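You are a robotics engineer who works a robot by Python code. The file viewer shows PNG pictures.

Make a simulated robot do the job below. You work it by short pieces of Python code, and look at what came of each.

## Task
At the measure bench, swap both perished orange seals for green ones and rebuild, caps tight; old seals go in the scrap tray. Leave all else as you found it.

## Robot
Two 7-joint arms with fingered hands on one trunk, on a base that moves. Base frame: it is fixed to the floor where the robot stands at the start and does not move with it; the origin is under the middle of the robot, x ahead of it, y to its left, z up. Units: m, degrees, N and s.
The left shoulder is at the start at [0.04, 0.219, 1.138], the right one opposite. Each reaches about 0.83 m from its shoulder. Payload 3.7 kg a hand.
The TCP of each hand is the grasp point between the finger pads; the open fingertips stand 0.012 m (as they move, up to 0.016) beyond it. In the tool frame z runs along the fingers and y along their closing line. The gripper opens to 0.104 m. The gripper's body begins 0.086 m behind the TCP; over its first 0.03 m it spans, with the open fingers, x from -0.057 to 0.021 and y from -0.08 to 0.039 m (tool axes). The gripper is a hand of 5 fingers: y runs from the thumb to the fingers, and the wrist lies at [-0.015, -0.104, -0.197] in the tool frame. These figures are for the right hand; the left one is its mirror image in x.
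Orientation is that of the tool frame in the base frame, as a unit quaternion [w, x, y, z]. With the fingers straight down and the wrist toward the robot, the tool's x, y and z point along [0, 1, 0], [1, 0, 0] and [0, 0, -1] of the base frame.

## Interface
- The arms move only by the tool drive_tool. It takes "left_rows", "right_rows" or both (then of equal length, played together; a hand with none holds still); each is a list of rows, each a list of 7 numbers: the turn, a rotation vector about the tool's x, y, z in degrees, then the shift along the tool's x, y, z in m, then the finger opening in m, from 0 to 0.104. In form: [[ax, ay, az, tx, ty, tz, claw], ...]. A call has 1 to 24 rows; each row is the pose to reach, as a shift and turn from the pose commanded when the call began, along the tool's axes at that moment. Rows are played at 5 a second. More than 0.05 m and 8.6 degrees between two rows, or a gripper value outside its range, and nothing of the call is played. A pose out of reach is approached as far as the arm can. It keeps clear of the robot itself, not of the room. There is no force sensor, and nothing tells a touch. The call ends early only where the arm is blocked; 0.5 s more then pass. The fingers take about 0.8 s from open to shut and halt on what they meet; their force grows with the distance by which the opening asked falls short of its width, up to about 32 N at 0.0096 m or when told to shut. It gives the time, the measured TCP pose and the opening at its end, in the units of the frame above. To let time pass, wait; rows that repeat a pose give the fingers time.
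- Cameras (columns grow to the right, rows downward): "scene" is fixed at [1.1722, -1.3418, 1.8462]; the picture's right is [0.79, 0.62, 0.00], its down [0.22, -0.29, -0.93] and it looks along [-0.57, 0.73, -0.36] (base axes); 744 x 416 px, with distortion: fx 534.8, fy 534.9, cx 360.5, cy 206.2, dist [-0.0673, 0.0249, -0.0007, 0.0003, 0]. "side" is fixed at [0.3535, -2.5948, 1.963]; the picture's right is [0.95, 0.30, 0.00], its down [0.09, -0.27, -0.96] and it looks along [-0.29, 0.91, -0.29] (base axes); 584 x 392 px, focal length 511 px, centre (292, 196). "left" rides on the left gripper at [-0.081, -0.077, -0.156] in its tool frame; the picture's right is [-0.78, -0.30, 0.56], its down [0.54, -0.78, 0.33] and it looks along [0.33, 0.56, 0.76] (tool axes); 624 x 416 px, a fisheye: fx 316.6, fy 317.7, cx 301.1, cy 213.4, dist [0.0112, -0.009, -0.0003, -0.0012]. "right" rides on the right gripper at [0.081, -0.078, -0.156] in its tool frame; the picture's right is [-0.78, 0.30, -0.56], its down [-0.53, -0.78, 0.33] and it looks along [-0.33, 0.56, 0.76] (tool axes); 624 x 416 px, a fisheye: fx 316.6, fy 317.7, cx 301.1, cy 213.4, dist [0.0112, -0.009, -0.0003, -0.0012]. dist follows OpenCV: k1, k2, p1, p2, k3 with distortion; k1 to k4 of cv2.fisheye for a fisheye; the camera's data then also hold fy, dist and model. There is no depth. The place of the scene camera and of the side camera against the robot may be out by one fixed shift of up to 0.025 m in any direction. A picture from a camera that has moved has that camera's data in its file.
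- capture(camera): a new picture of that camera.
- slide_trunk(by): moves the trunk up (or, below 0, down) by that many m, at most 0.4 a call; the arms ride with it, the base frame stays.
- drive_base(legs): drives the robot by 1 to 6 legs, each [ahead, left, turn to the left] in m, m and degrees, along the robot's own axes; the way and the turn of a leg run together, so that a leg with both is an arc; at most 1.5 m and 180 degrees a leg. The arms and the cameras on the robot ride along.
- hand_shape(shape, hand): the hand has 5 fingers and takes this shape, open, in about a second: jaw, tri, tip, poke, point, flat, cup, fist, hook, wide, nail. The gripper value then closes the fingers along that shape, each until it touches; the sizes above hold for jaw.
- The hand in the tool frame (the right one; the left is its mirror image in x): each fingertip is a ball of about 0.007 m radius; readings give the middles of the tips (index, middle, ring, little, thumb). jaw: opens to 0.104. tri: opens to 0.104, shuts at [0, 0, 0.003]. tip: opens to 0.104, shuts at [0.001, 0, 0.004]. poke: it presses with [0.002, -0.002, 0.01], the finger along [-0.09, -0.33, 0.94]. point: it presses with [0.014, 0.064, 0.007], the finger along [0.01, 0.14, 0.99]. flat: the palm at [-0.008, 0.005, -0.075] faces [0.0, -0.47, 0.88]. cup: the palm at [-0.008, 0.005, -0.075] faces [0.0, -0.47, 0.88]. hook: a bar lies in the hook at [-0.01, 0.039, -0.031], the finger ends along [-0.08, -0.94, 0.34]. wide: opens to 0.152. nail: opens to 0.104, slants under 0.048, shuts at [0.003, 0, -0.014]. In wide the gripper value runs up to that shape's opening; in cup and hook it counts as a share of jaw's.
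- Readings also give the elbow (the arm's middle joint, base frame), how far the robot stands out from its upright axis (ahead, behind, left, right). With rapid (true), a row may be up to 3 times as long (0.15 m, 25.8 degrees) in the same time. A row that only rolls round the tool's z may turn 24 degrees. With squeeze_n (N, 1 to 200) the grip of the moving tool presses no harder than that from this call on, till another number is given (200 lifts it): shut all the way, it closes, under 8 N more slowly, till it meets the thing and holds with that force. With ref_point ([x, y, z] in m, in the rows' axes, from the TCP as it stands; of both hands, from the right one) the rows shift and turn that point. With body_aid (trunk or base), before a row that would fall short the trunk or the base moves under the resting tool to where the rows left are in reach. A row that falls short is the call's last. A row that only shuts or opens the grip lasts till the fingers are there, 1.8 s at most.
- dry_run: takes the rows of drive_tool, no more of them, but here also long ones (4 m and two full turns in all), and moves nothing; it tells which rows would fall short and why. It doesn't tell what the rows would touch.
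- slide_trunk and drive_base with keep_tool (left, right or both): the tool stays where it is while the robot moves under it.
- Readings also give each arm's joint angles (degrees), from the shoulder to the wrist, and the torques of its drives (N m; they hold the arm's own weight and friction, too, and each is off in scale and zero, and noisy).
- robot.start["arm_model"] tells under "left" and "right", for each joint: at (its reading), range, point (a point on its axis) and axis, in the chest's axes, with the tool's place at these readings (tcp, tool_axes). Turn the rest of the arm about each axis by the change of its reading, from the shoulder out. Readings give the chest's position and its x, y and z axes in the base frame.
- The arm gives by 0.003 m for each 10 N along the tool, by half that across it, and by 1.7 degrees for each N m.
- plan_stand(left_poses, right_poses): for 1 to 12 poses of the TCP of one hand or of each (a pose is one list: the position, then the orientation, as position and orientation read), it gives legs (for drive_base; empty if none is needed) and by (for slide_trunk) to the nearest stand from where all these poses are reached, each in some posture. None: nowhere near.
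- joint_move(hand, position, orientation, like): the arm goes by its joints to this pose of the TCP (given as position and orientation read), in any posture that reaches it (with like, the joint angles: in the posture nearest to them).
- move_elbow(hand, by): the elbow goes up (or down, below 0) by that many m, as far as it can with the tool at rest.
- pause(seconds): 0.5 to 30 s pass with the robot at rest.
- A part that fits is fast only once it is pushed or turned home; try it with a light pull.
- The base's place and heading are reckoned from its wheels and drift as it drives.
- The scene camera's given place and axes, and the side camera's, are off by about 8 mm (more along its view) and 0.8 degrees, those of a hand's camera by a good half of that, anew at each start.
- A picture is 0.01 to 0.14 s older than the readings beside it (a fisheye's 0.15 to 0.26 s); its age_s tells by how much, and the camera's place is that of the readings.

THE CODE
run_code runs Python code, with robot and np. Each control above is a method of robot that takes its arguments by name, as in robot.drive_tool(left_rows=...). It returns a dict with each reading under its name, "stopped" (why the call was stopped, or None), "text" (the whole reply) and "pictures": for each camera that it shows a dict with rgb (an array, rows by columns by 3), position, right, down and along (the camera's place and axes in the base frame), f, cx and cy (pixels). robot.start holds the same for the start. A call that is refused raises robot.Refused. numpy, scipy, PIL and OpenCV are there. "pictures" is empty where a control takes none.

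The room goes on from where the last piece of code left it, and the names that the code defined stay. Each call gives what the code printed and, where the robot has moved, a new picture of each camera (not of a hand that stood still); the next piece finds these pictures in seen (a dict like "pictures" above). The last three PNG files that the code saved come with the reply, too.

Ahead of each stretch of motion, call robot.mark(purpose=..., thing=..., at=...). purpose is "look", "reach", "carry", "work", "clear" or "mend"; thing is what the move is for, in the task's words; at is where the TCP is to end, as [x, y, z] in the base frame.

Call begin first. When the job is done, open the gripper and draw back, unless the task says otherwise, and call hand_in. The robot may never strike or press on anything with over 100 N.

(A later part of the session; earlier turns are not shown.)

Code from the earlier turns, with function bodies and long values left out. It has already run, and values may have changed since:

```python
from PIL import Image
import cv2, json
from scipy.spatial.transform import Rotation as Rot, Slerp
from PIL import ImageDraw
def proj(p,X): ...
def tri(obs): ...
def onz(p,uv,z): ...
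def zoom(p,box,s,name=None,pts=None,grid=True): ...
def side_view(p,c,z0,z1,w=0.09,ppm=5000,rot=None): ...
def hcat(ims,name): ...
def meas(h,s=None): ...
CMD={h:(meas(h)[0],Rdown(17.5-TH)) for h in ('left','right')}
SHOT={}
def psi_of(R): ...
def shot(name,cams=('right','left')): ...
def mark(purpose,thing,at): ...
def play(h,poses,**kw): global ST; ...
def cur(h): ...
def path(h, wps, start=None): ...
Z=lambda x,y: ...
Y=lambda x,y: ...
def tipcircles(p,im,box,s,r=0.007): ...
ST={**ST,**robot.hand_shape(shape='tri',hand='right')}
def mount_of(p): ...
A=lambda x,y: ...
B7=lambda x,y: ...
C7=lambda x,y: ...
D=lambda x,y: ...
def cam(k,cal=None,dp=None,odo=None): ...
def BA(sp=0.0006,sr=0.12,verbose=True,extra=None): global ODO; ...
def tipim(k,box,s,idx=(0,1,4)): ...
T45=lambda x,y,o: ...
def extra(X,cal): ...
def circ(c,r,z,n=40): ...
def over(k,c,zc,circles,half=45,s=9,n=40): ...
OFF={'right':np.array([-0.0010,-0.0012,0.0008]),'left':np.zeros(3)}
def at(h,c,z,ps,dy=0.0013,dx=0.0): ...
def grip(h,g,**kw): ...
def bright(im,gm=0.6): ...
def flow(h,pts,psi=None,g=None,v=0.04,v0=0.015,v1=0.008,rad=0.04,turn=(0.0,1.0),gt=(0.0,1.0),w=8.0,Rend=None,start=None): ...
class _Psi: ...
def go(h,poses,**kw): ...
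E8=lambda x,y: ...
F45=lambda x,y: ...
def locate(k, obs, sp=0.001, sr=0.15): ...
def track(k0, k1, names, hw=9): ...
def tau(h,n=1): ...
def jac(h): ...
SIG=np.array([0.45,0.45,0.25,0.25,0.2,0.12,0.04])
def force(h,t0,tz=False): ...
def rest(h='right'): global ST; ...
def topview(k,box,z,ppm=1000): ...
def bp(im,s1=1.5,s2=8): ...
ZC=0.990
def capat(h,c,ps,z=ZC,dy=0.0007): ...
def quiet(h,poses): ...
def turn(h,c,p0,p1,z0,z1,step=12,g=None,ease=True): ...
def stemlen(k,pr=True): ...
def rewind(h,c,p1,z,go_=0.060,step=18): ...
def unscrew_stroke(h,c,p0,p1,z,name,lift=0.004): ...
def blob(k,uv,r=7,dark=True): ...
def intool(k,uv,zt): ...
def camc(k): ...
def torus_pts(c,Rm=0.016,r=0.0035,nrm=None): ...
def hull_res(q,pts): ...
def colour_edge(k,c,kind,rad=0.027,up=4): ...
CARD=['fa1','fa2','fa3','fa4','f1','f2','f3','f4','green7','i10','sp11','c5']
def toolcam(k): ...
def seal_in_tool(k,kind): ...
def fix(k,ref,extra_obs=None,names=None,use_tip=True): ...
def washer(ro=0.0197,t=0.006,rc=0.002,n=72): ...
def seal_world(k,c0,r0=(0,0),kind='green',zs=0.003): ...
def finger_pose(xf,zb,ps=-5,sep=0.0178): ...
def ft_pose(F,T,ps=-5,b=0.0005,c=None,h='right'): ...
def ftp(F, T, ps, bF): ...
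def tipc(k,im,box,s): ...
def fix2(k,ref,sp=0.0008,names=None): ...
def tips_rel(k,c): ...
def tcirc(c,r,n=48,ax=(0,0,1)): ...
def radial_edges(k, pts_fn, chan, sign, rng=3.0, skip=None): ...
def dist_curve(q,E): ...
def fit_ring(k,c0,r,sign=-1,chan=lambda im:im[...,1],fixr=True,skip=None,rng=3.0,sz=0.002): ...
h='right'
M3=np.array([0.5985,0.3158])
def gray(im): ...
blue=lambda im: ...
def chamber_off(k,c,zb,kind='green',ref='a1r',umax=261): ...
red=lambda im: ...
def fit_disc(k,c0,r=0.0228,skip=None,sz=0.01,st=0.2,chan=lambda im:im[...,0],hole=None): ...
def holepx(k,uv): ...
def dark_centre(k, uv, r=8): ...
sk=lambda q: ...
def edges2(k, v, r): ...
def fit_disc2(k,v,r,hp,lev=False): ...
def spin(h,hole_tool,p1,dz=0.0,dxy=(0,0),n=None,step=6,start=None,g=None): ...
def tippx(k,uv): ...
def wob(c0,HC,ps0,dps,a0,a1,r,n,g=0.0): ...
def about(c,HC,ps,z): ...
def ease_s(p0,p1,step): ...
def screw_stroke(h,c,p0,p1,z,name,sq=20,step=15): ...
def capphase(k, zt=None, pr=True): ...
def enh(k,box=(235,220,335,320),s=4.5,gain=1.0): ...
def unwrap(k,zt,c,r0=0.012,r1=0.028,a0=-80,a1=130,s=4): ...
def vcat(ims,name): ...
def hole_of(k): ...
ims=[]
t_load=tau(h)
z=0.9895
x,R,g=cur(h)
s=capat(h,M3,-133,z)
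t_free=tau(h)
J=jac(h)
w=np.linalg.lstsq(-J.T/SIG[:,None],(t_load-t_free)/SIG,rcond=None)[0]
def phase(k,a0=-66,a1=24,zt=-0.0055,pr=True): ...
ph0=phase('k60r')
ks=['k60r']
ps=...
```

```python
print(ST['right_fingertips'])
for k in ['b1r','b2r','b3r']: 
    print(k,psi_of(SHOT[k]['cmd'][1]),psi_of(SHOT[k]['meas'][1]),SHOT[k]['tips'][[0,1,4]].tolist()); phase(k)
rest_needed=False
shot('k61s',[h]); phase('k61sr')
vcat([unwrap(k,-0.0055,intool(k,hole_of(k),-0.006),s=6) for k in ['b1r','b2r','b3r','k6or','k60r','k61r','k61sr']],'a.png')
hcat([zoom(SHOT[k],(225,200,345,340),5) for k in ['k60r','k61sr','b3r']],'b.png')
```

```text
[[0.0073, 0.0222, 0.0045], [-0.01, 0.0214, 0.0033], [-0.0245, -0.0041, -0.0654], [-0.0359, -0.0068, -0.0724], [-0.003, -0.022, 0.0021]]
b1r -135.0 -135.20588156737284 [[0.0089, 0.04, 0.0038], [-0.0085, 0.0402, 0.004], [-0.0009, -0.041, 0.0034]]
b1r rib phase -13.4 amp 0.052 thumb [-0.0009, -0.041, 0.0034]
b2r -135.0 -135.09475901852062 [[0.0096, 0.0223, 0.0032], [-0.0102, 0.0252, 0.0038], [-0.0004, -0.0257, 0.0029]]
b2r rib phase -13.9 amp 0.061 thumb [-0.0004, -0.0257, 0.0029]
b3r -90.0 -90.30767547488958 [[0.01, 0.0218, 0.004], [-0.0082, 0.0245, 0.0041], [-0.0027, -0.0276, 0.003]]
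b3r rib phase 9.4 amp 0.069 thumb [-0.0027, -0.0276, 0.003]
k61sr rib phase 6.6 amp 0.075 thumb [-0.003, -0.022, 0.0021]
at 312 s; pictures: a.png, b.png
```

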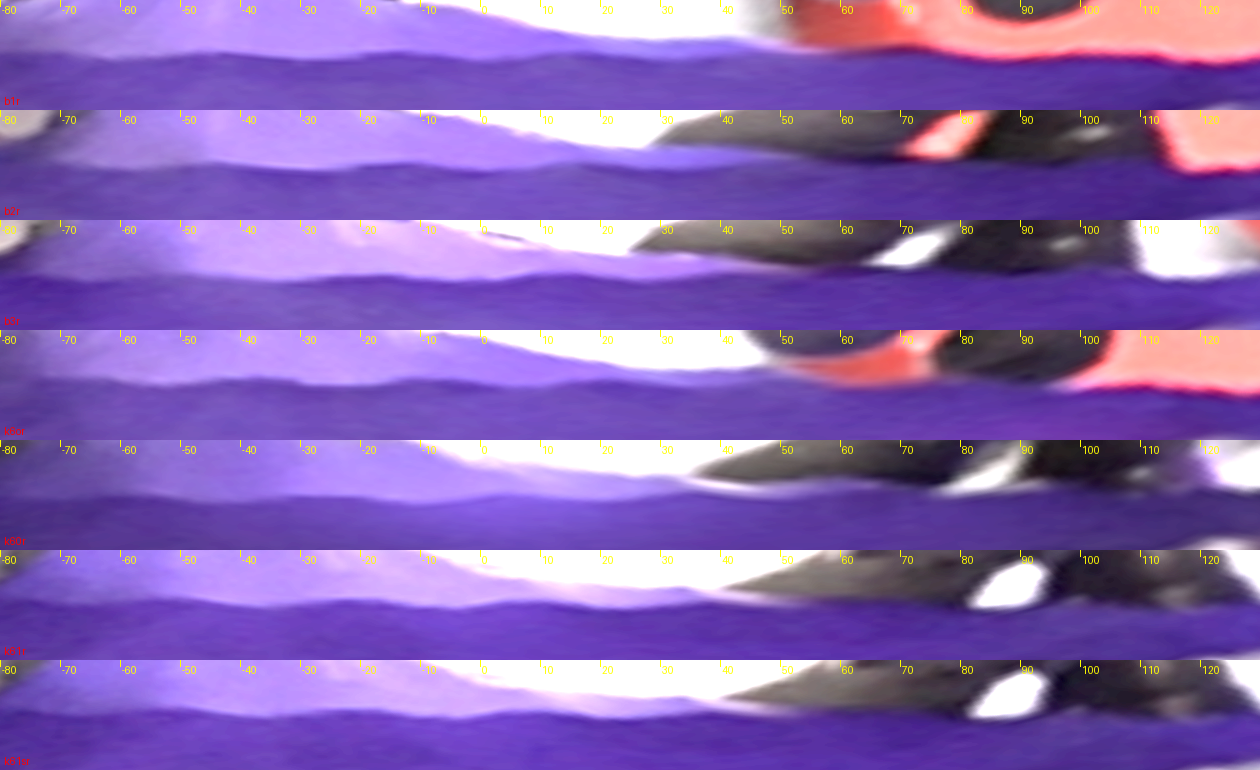

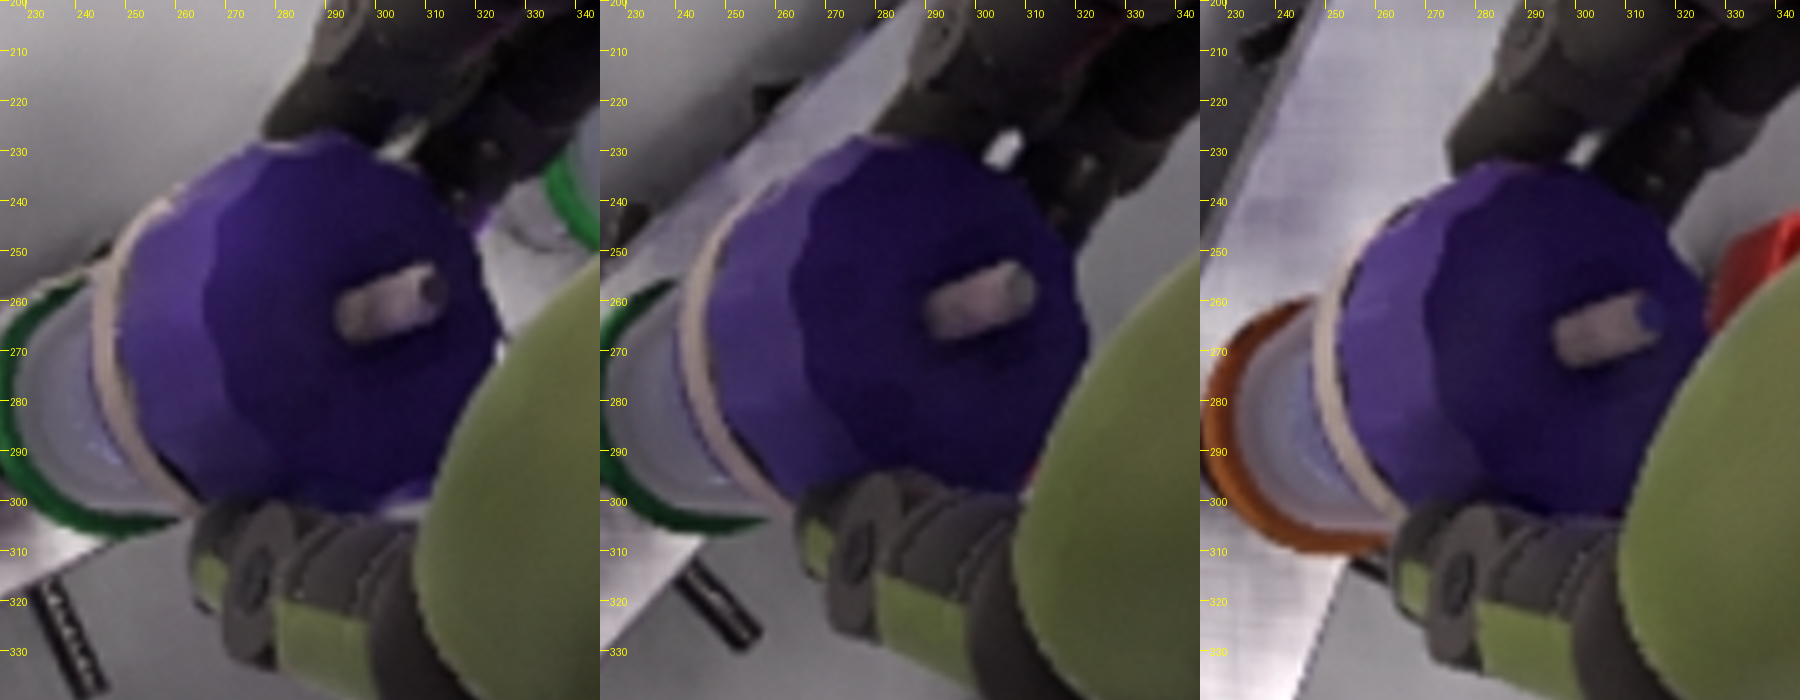

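```python
OFF[h]=np.array([-0.0003,-0.0015,0.0])
def capat(h,c,ps,z=ZC,dy=0.0002,dx=-0.0006): return at(h,c,z,ps,dy,dx)
z=0.9898
go(h,rewind(h,M3,2,z)); grip(h,0.0,squeeze_n=22); shot('k7a',[h]); ks=['k7ar']; print(intool('k7ar',hole_of('k7ar'),-0.006))
ps=2
for i,p1 in enumerate([-43,-88,-133]):
    ok=play(h,turn(h,M3,ps,p1,z,z,step=11,ease=False)); ps=p1
    k='k7%d'%i; shot(k,[h]); ks.append(k+'r'); ph=phase(k+'r'); print('   tips',SHOT[k+'r']['tips'][[0,1,4]].tolist(),intool(k+'r',hole_of(k+'r'),-0.006))
    dRz=np.degrees(Rot.from_matrix(meas(h)[1]@CMD[h][1].T).as_rotvec())[2]
    if not ok or dRz>0.55 or ST['right_joint torques'][6]>0.35: break
vcat([unwrap(k,-0.0055,intool(k,hole_of(k),-0.006),s=6) for k in ks],'a.png')
hcat([zoom(SHOT[k],(225,200,345,340),4) for k in ks],'b.png')
```

```text
right t 315.3 stopped None meas [0.5977 0.3149 0.9898] psi 1.8 d(mm) [-0.9 -3.   0. ] dR [-0.12  0.34 -0.17] gap 0.0611
  q [121.7, 35.4, -119.7, 109.4, -106.1, 59.8, -102.6] tau [11.87, -0.69, 3.82, -1.5, -1.05, -0.15, -0.01] chest z 1.1326
right t 317.2 stopped None meas [0.5975 0.315  0.9897] psi 2.0 d(mm) [-1.1 -2.9 -0.1] dR [-0.12  0.34 -0.01] gap 0.0359
  q [121.7, 35.4, -119.7, 109.4, -106.0, 59.7, -102.7] tau [11.44, -0.89, 4.13, -1.92, -0.87, -0.12, 0.03] chest z 1.1326
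  tips [[0.0085, 0.0255, 0.0036], [-0.011, 0.0251, 0.0038], [-0.0011, -0.0268, 0.0027]]
[ 0.0001  0.0002 -0.006 ]
right t 318.7 stopped None meas [0.599  0.3159 0.9902] psi -42.4 d(mm) [-0.  -2.   0.4] dR [-0.14 -0.39  0.61] gap 0.0282
  q [121.8, 20.2, -120.4, 100.2, -97.4, 84.1, -62.7] tau [11.29, 1.18, 2.82, -1.71, -0.44, 0.33, 0.29] chest z 1.132
k70r rib phase 6.4 amp 0.028 thumb [-0.0081, -0.0232, 0.0023]
   tips [[0.0093, 0.0198, 0.0029], [-0.0088, 0.0235, 0.0037], [-0.0081, -0.0232, 0.0023]] [-0.0003 -0.0007 -0.006 ]
at 319 s; pictures: scene, right, side, a.png, b.png
```

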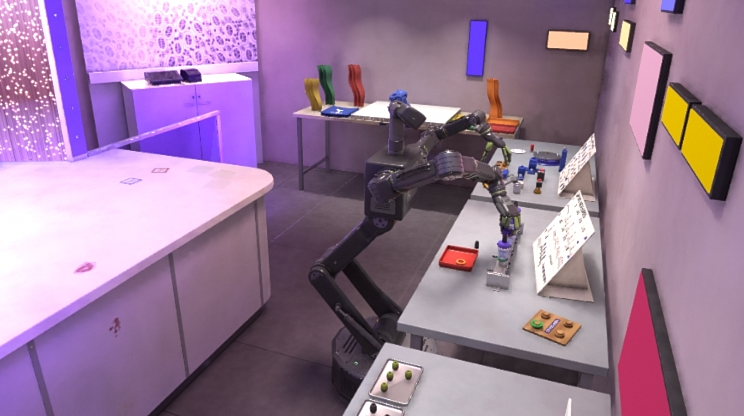

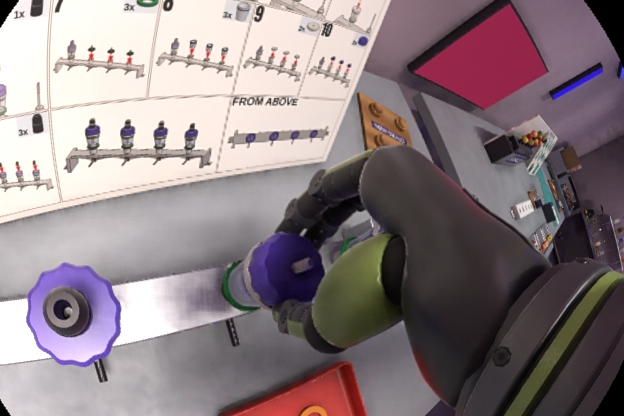

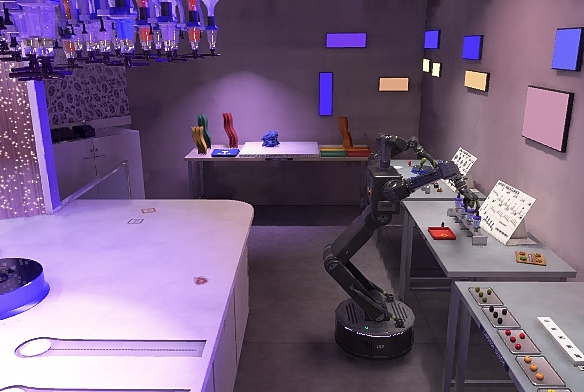

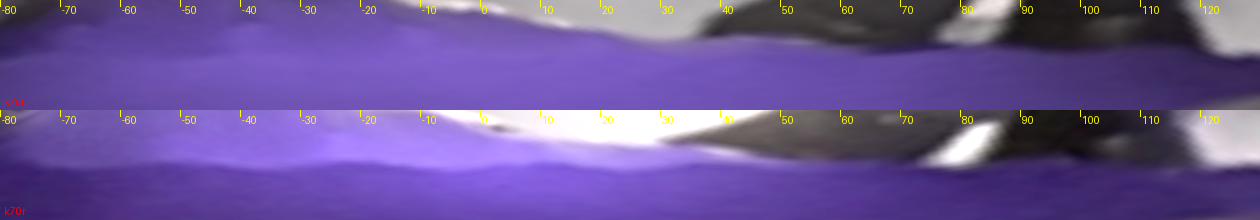

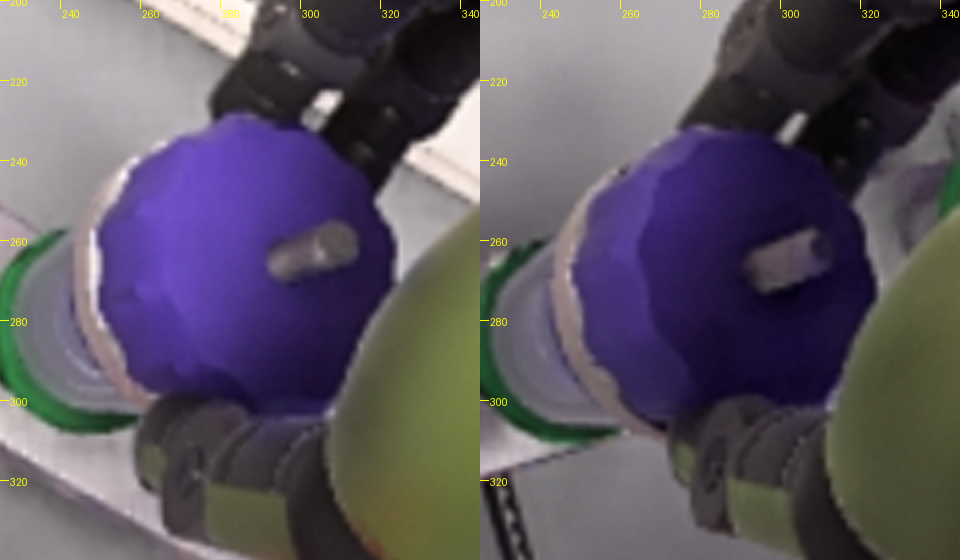

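```python
ok=play(h,turn(h,M3,-43,-55,z,z,step=4,ease=False)); rest()
shot('k71',[h]); phase('k71r'); print('   tips',SHOT['k71r']['tips'][[0,1,4]].tolist(),intool('k71r',hole_of('k71r'),-0.006))
ks=['k70r','k71r']
vcat([unwrap(k,-0.0055,intool(k,hole_of(k),-0.006),s=6) for k in ks],'a.png')
hcat([zoom(SHOT[k],(225,200,345,340),5) for k in ks],'b.png')
```

```text
right t 319.8 stopped None meas [0.5969 0.3146 0.9928] psi -55.3 d(mm) [-2.2 -3.2  3. ] dR [-0.28  0.31 -0.34] gap 0.0271
  q [120.8, 16.5, -120.1, 94.7, -91.7, 90.6, -54.7] tau [11.24, -1.27, 3.8, -2.09, -1.55, -1.08, 0.2] chest z 1.1315
right t 320.3 stopped None meas [0.5973 0.3146 0.9932] psi -55.3 d(mm) [-1.9 -3.2  3.4] dR [-0.15  0.21 -0.34] gap 0.027
  q [120.8, 16.5, -120.0, 94.5, -91.7, 90.6, -54.7] tau [10.79, -1.18, 3.46, -1.83, -1.29, -0.93, 0.19] chest z 1.1315
k71r rib phase -10.2 amp 0.027 thumb [-0.0032, -0.0228, 0.0024]
   tips [[0.0093, 0.0218, 0.0039], [-0.009, 0.0198, 0.0042], [-0.0032, -0.0228, 0.0024]] [ 0.0044 -0.0018 -0.006 ]
at 320 s; pictures: scene, right, side, a.png, b.png
```

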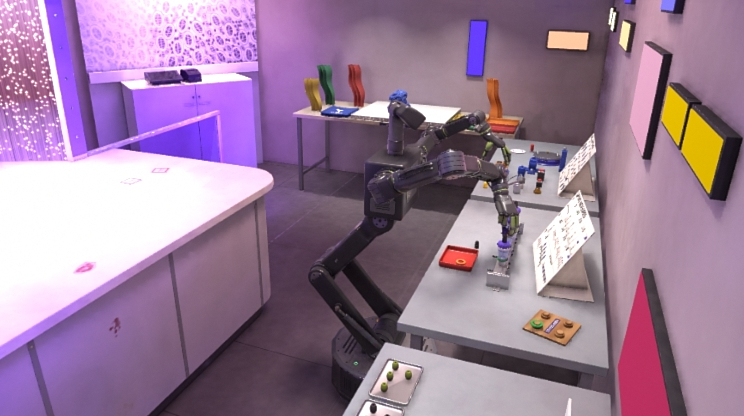

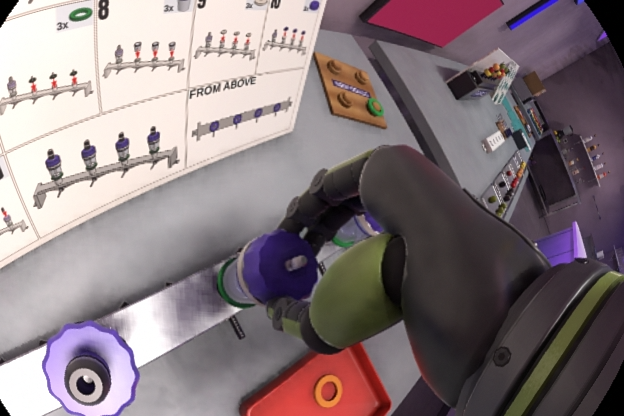

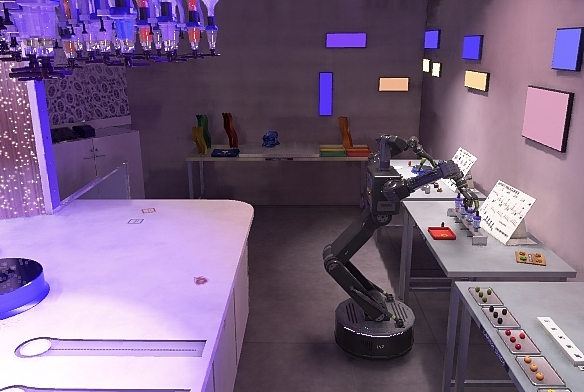

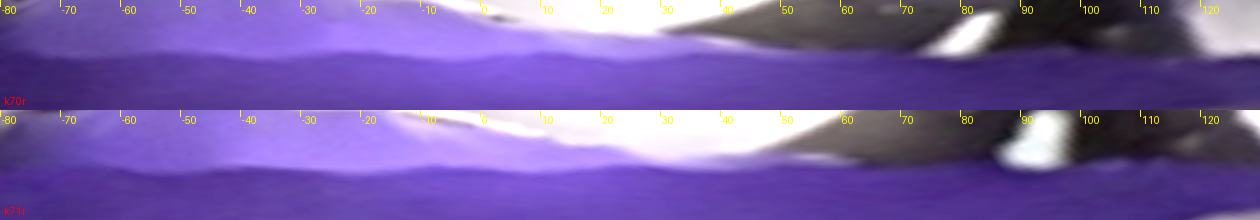

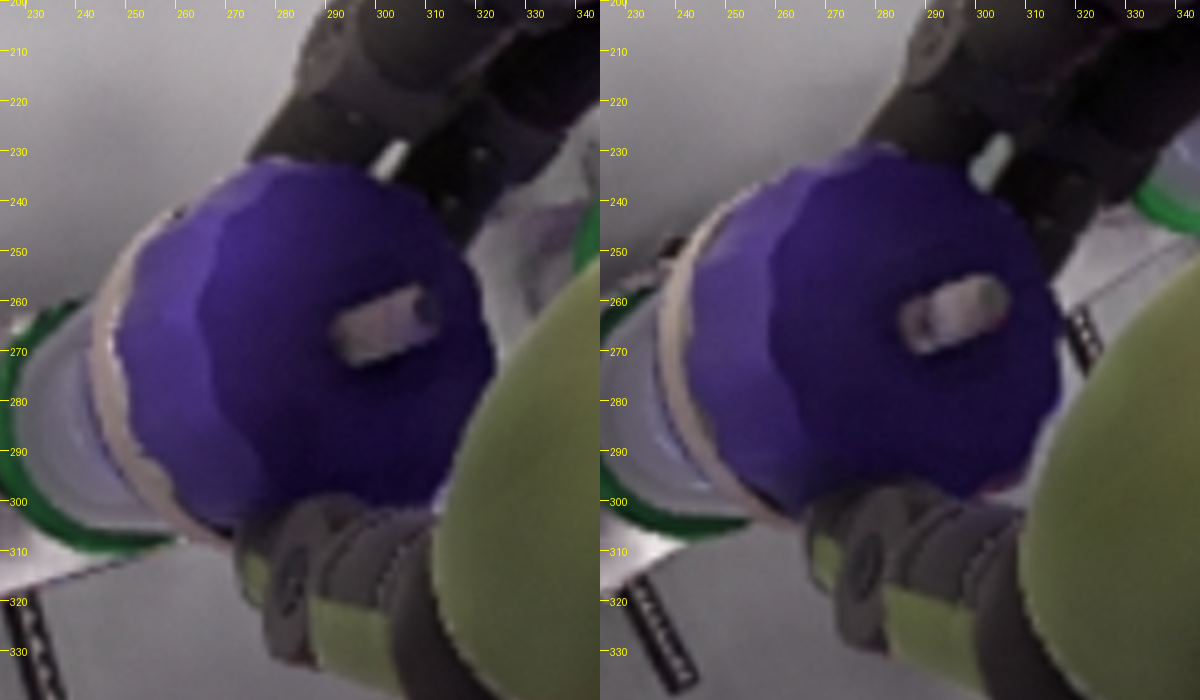

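```python
def hole_of(k):
    im=SHOT[k]['rgb'].astype(float); pur=(im[...,2]-im[...,1])/(im[...,2]+im[...,1]+1)
    m=(pur<0.22); m[:250]=0; m[280:]=0; m[:,:280]=0; m[:,314:]=0
    ys,xs=np.nonzero(m); u0=xs.min(); return np.array([u0+4.5,ys[xs<u0+6].mean()])
def wphase(k):
    ph=phase(k,pr=False); ps=psi_of(SHOT[k]['meas'][1]); print(k,'psi %.1f phase %.1f world %.1f'%(ps,ph,(ph-ps)%30)); return (ph-ps)%30
z=0.9892
x,R,g=cur(h); s=capat(h,M3,-55,z)
play(h,[(s,R,0.044),(s,R,0.056)]); shot('k8o',[h]); wphase('k8or')
grip(h,0.0,squeeze_n=32); shot('k8a',[h]); wphase('k8ar')
play(h,turn(h,M3,-55,-75,z,z,step=5,ease=False)); shot('k80',[h]); wphase('k80r'); print('   tips',SHOT['k80r']['tips'][[0,1,4]].tolist())
ks=['k71r','k8or','k8ar','k80r']
vcat([unwrap(k,-0.0055,intool(k,hole_of(k),-0.006),s=6) for k in ks],'a.png')
hcat([zoom(SHOT[k],(225,200,345,340),4) for k in ks],'b.png')
```

```text
right t 321.5 stopped None meas [0.5993 0.3166 0.9907] psi -55.1 d(mm) [ 0.1 -1.2  1.5] dR [-0.26  0.19 -0.08] gap 0.0543
  q [120.5, 16.3, -120.2, 94.6, -92.2, 90.1, -54.6] tau [12.6, 0.92, 3.27, -2.18, -1.02, 0.47, -0.02] chest z 1.1318
k8or psi -55.1 phase -11.3 world 13.8
right t 322.8 stopped None meas [0.5993 0.3166 0.9907] psi -55.1 d(mm) [ 0.1 -1.2  1.5] dR [-0.26  0.19 -0.08] gap 0.0371
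  q [120.5, 16.3, -120.2, 94.5, -92.1, 90.2, -54.7] tau [12.47, 0.31, 3.43, -1.97, -1.32, 0.27, 0.14] chest z 1.1318
  tips [[0.0092, 0.0237, 0.0039], [-0.0089, 0.0243, 0.0035], [-0.0002, -0.0277, 0.0028]]
k8ar psi -55.1 phase -11.6 world 13.4
right t 324.1 stopped None meas [0.601  0.3173 0.9888] psi -74.4 d(mm) [ 1.6 -0.4 -0.4] dR [-0.34  0.01  0.55] gap 0.0288
  q [118.5, 10.7, -121.0, 84.5, -83.8, 97.8, -43.0] tau [13.71, 1.93, 3.37, -1.36, 0.74, 1.25, 0.22] chest z 1.1325
k80r psi -74.4 phase 3.5 world 17.9
   tips [[0.0112, 0.0225, 0.0035], [-0.0074, 0.0258, 0.0036], [-0.0065, -0.0268, 0.0029]]
at 324 s; pictures: scene, right, side, a.png, b.png
```

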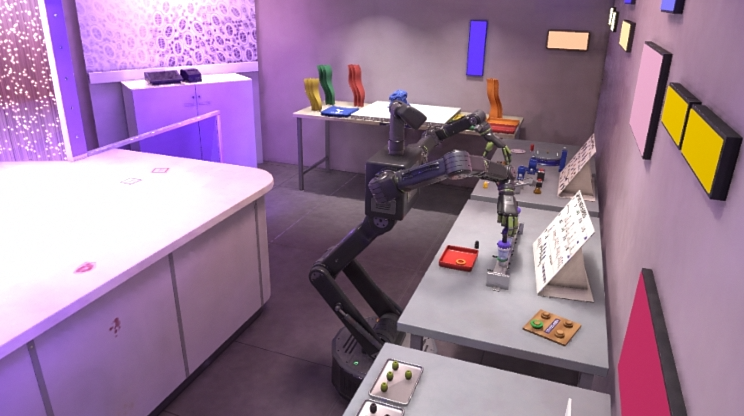

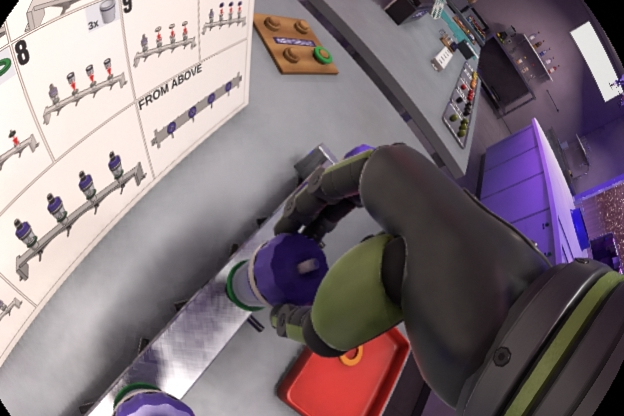

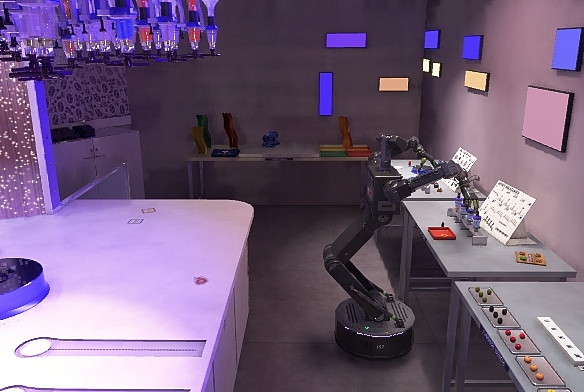

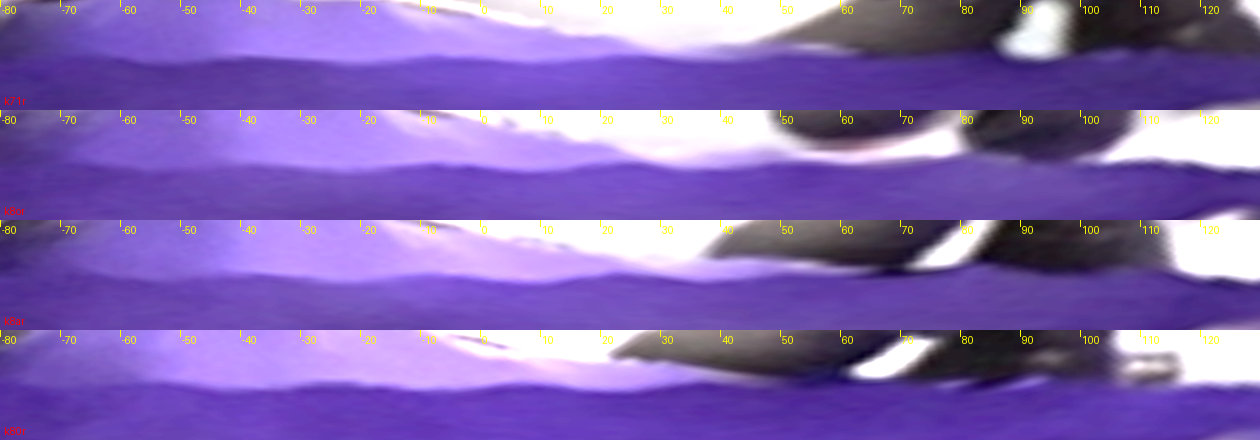

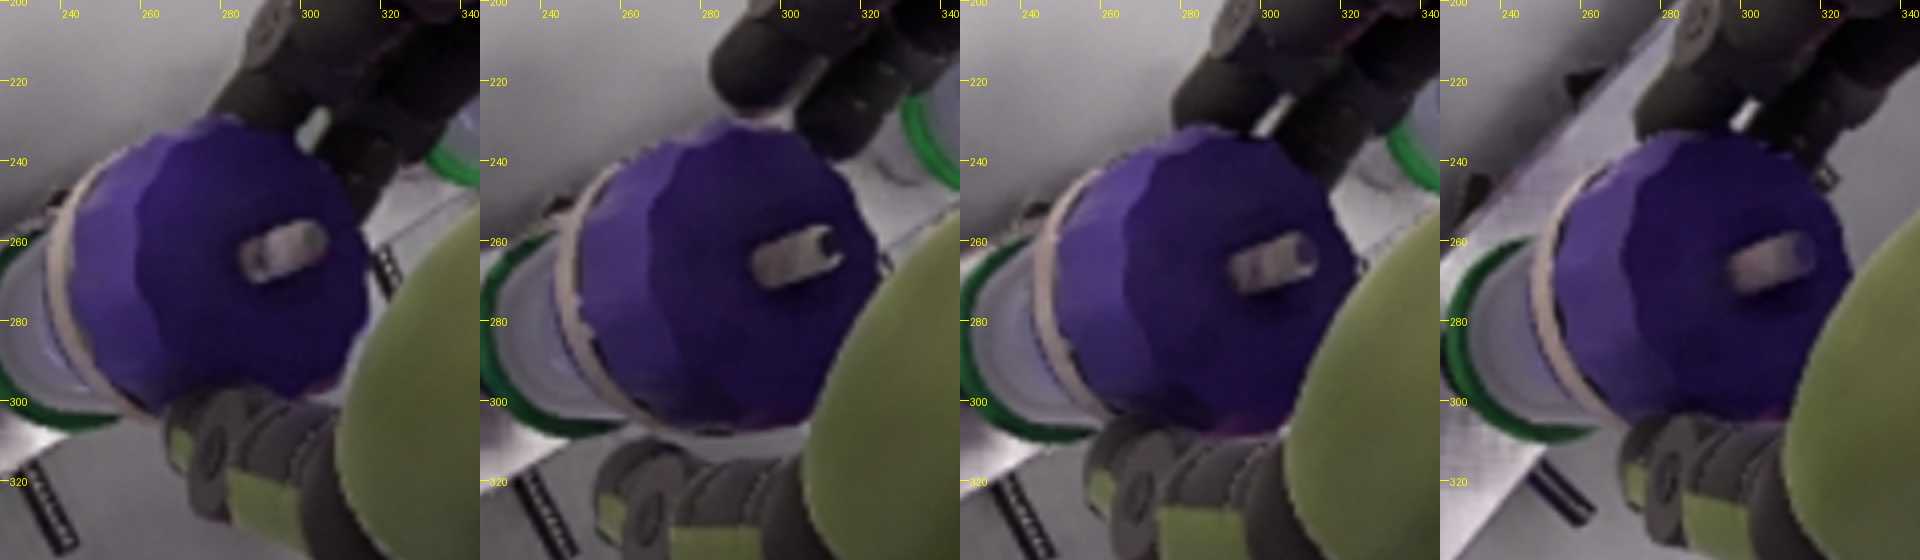

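```python
ob=[]
for k,uv in [('j6r',(67.5,384.5)),('j7r',(51,341)),('h2r',(44.5,291)),('j8r',(58,214))]:
    q=blob(k,uv,r=3.0); ob.append((cam(k),q)); print(k,q,onz(cam(k),q,0.882))
print(tri(ob))
hcat([zoom(SHOT[k],(int(q[0])-18,int(q[1])-18,int(q[0])+22,int(q[1])+22),10) for k,(p_,q) in zip(['j6r','j7r','h2r','j8r'],ob)],'a.png')
ks=['a%dr'%i for i in range(3,12)]
for k in ks: print(k,SHOT[k]['cmd'][0],round(psi_of(SHOT[k]['cmd'][1])),SHOT[k]['tips'][[0,1,4]].tolist())
hcat([zoom(SHOT[k],(245,225,335,315),4) for k in ks[:5]],'b.png')
hcat([zoom(SHOT[k],(245,225,335,315),4) for k in ks[5:]],'c.png')
```

```text
j6r [ 66.7359 387.9115] [0.4728 0.4214 0.882 ]
j7r [ 49.2962 342.9037] [0.4734 0.421  0.882 ]
h2r [ 43.8946 290.8497] [0.4739 0.4212 0.882 ]
j8r [ 58.8234 211.5002] [0.4741 0.4209 0.882 ]
(array([0.4736, 0.421 , 0.8826]), [array([ 0.5, -0.6]), array([ 0. , -0.2]), array([-0.2,  0.3]), array([-0.6, -0.3])])
a3r [0.5996 0.3183 1.0152] -75 [[0.0076, 0.0269, 0.0033], [-0.0098, 0.0275, 0.0044], [0.0001, -0.0284, 0.0035]]
a4r [0.5996 0.3183 1.0152] -75 [[0.0092, 0.0105, 0.0053], [-0.0091, 0.0129, 0.0045], [-0.0002, -0.012, 0.003]]
a5r [0.5996 0.3183 1.0532] -75 [[0.0102, 0.0102, 0.0055], [-0.0073, 0.0118, 0.0037], [-0.0002, -0.012, 0.003]]
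a6r [0.4748 0.4217 0.8769] -25 [[0.0095, 0.0116, 0.006], [-0.0094, 0.0116, 0.0027], [0.0019, -0.012, 0.0028]]
a7r [0.4748 0.4217 0.8689] -25 [[0.0095, 0.0116, 0.006], [-0.0094, 0.0116, 0.0027], [0.0019, -0.012, 0.0028]]
a8r [0.4748 0.4217 0.8669] -25 [[0.0091, 0.0095, 0.0038], [-0.0094, 0.0116, 0.0027], [0.0002, -0.0117, 0.002]]
a9r [0.4748 0.4217 0.8669] -25 [[0.0091, 0.0095, 0.0038], [-0.0094, 0.0116, 0.0027], [0.0002, -0.0117, 0.002]]
a10r [0.4748 0.4217 0.8644] -25 [[0.009, 0.0094, 0.004], [-0.0103, 0.0124, 0.003], [0.0002, -0.0117, 0.002]]
a11r [0.4748 0.4217 0.8724] -25 [[0.009, 0.0271, 0.0036], [-0.0086, 0.0277, 0.0039], [0.0, -0.0286, 0.0035]]
at 324 s; pictures: a.png, b.png, c.png
```

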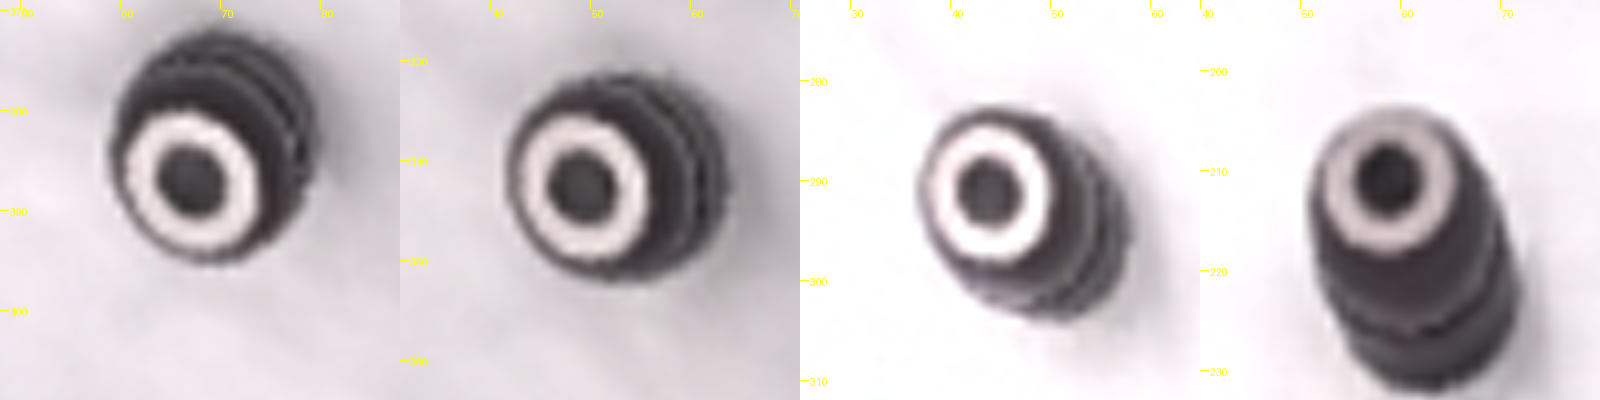

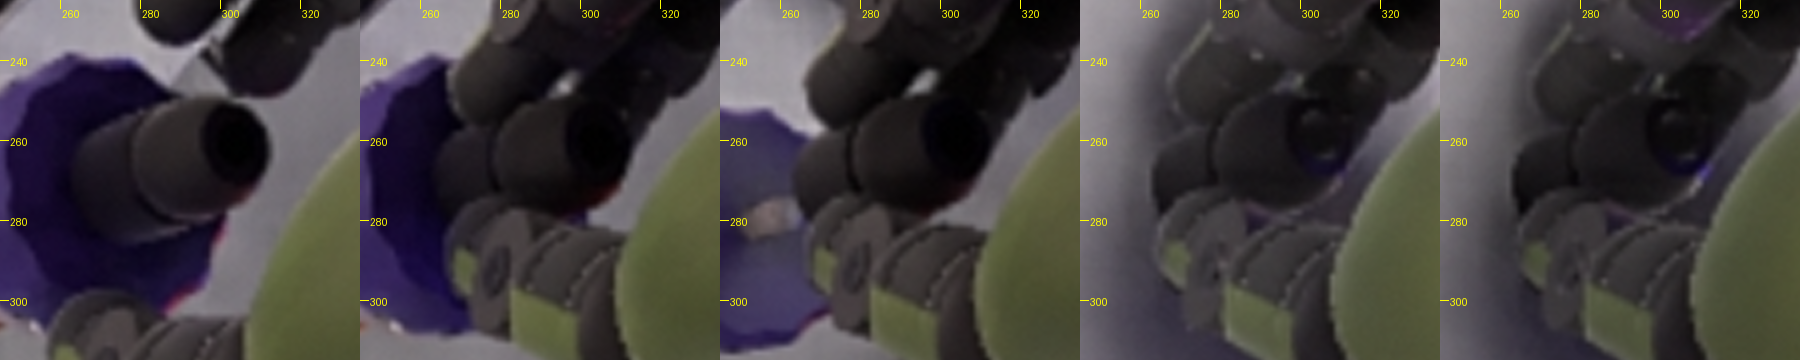

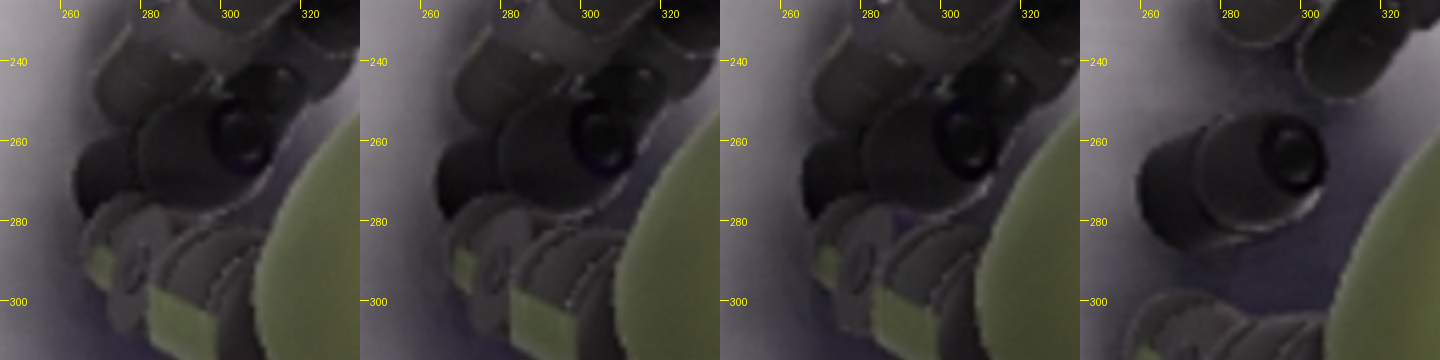

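```python
x,R,g=cur(h)
OFF[h]=np.array([0.0006,-0.0012,0.0008])
SP3=np.array([0.4737,0.4210])
tgt=at(h,SP3,0.8705,-20,dy=0.0003); print(tgt)
mark('clear','purple cap',x+[0,0,0.045])
grip(h,0.056)
mark('reach','black spout',tgt)
p=flow(h,[[x[0],x[1],1.045],[0.51,0.39,1.02],[tgt[0],tgt[1],0.95],tgt],psi=-20,g=0.040,v=0.045,v0=0.01,v1=0.004,rad=0.03,turn=(0.15,0.75),gt=(0.3,0.5))
if go(h,p):
    rest(); shot('m1',['right'])
hcat([enh('m1r',(240,225,335,315),7)],'a.png')
zoom(SHOT['m1r'],(240,225,335,315),8,'a.png')
```

```text
[0.4728 0.4223 0.8697]
right t 325.4 stopped None meas [0.5997 0.3154 0.9909] psi -74.9 d(mm) [ 0.4 -2.3  1.7] dR [-0.22  0.23  0.08] gap 0.0567
  q [118.5, 10.7, -120.9, 84.2, -83.3, 98.2, -42.8] tau [13.3, 1.34, 2.98, -1.78, -0.85, 0.6, 0.05] chest z 1.1325
  tips [[0.009, 0.0356, 0.0044], [-0.008, 0.035, 0.0039], [-0.0005, -0.0369, 0.0029]]
right t 328.9 stopped None meas [0.4738 0.4204 0.8694] psi -20.2 d(mm) [ 1.  -1.9 -0.3] dR [-0.2   0.16 -0.23] gap 0.0396
  q [106.6, 8.2, -118.1, 120.5, -116.4, 85.2, -43.6] tau [11.31, 1.97, 3.34, -0.34, -0.75, 0.64, 0.08] chest z 1.1327
right t 329.4 stopped None meas [0.4736 0.4204 0.8697] psi -20.2 d(mm) [ 0.8 -1.9  0. ] dR [-0.2   0.16 -0.23] gap 0.0396
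  q [106.7, 8.2, -118.1, 120.5, -116.3, 85.1, -43.6] tau [11.17, 1.92, 3.18, -0.53, -0.81, 0.56, 0.02] chest z 1.1326
at 329 s; pictures: scene, right, side, a.png
```

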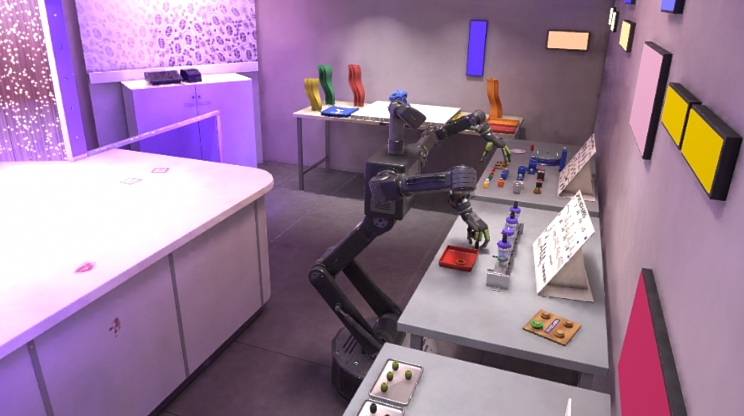

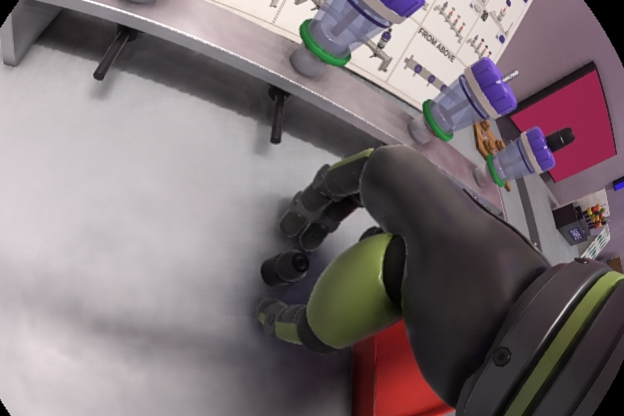

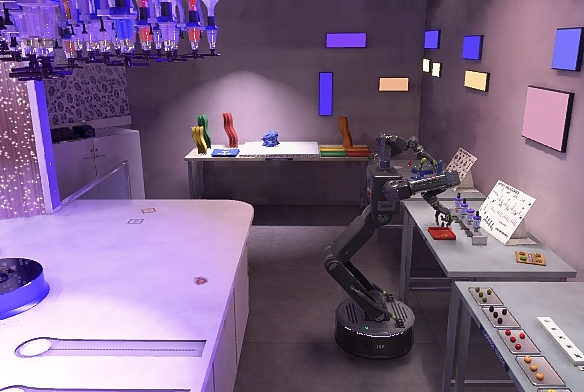

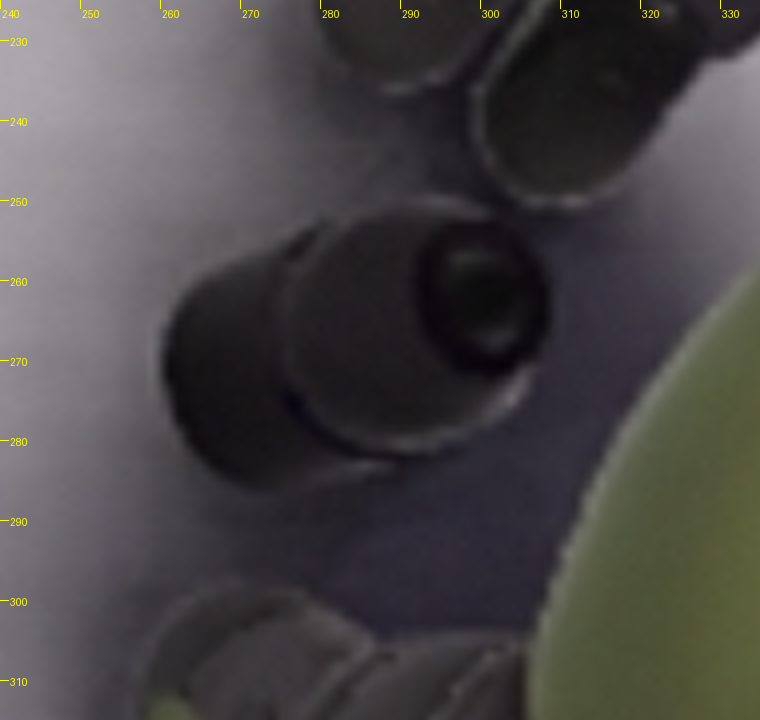

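```python
print(intool('m1r',(300.3,262),-0.0128))
grip(h,0.0,squeeze_n=18)
shot('m2',['right'])
x,R,g=cur(h)
OFF[h]=np.array([0.0003,-0.0006,0.0008])
tgt=at(h,[0.5982,0.3160],1.0335,-20,dy=0.0003,dx=0.0)
mark('carry','black spout',np.r_[tgt[:2],1.016])
p1=flow(h,[[x[0],x[1],0.94],[0.52,0.375,1.045],[tgt[0],tgt[1],1.054],tgt],v=0.04,v0=0.006,v1=0.004,rad=0.04)
if go(h,p1):
    rest(); shot('m3',['right']); fix('m3r','a1r')
fix2('m1r','a1r',names=CARD+['lever1','lever2'])
M4=np.array([0.5958,0.1956])
hcat([side_view(cam('m1r'),c,0.915,1.035,w=0.07,ppm=7000) for c in (M3,M4)],'b.png')
hcat([zoom(SHOT[k],(240,225,335,315),6) for k in ['m1r','m2r','m3r']],'a.png')
```

```text
[ 0.0019 -0.0003 -0.0128]
right t 331.1 stopped None meas [0.4736 0.4204 0.8697] psi -20.2 d(mm) [ 0.8 -1.9  0. ] dR [-0.2   0.16 -0.23] gap 0.01
  q [106.7, 8.2, -118.1, 120.5, -116.3, 85.1, -43.6] tau [10.55, 1.13, 3.18, -0.54, -0.9, 0.58, 0.06] chest z 1.1326
  tips [[0.0086, 0.0116, 0.0041], [-0.0081, 0.0112, 0.0034], [0.0007, -0.0126, 0.0025]]
right t 334.1 stopped None meas [0.5982 0.3152 1.0325] psi -20.2 d(mm) [ 0.6 -1.5 -0.2] dR [-0.2   0.16 -0.23] gap 0.0072
  q [119.2, 31.0, -108.3, 104.8, -103.8, 82.3, -86.7] tau [11.88, 0.11, 3.83, -1.53, -1.27, 0.08, 0.08] chest z 1.1326
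right t 334.6 stopped None meas [0.5981 0.3152 1.0326] psi -20.2 d(mm) [ 0.5 -1.5 -0.1] dR [-0.2   0.16 -0.23] gap 0.0066
  q [119.2, 31.0, -108.3, 104.9, -103.8, 82.3, -86.7] tau [11.9, -0.55, 3.98, -1.63, -1.15, 0.12, 0.04] chest z 1.1335
m3r n 11 true [0.5986 0.315  1.033 ] true-cmd [ 1.  -1.7  0.3] dR [-0.07  0.31 -0.28] rms 0.18 {}
m1r 3 true [0.4738 0.4206 0.8704] true-cmd [ 0.9 -1.7  0.7]
at 335 s; pictures: scene, right, side, b.png, a.png
```

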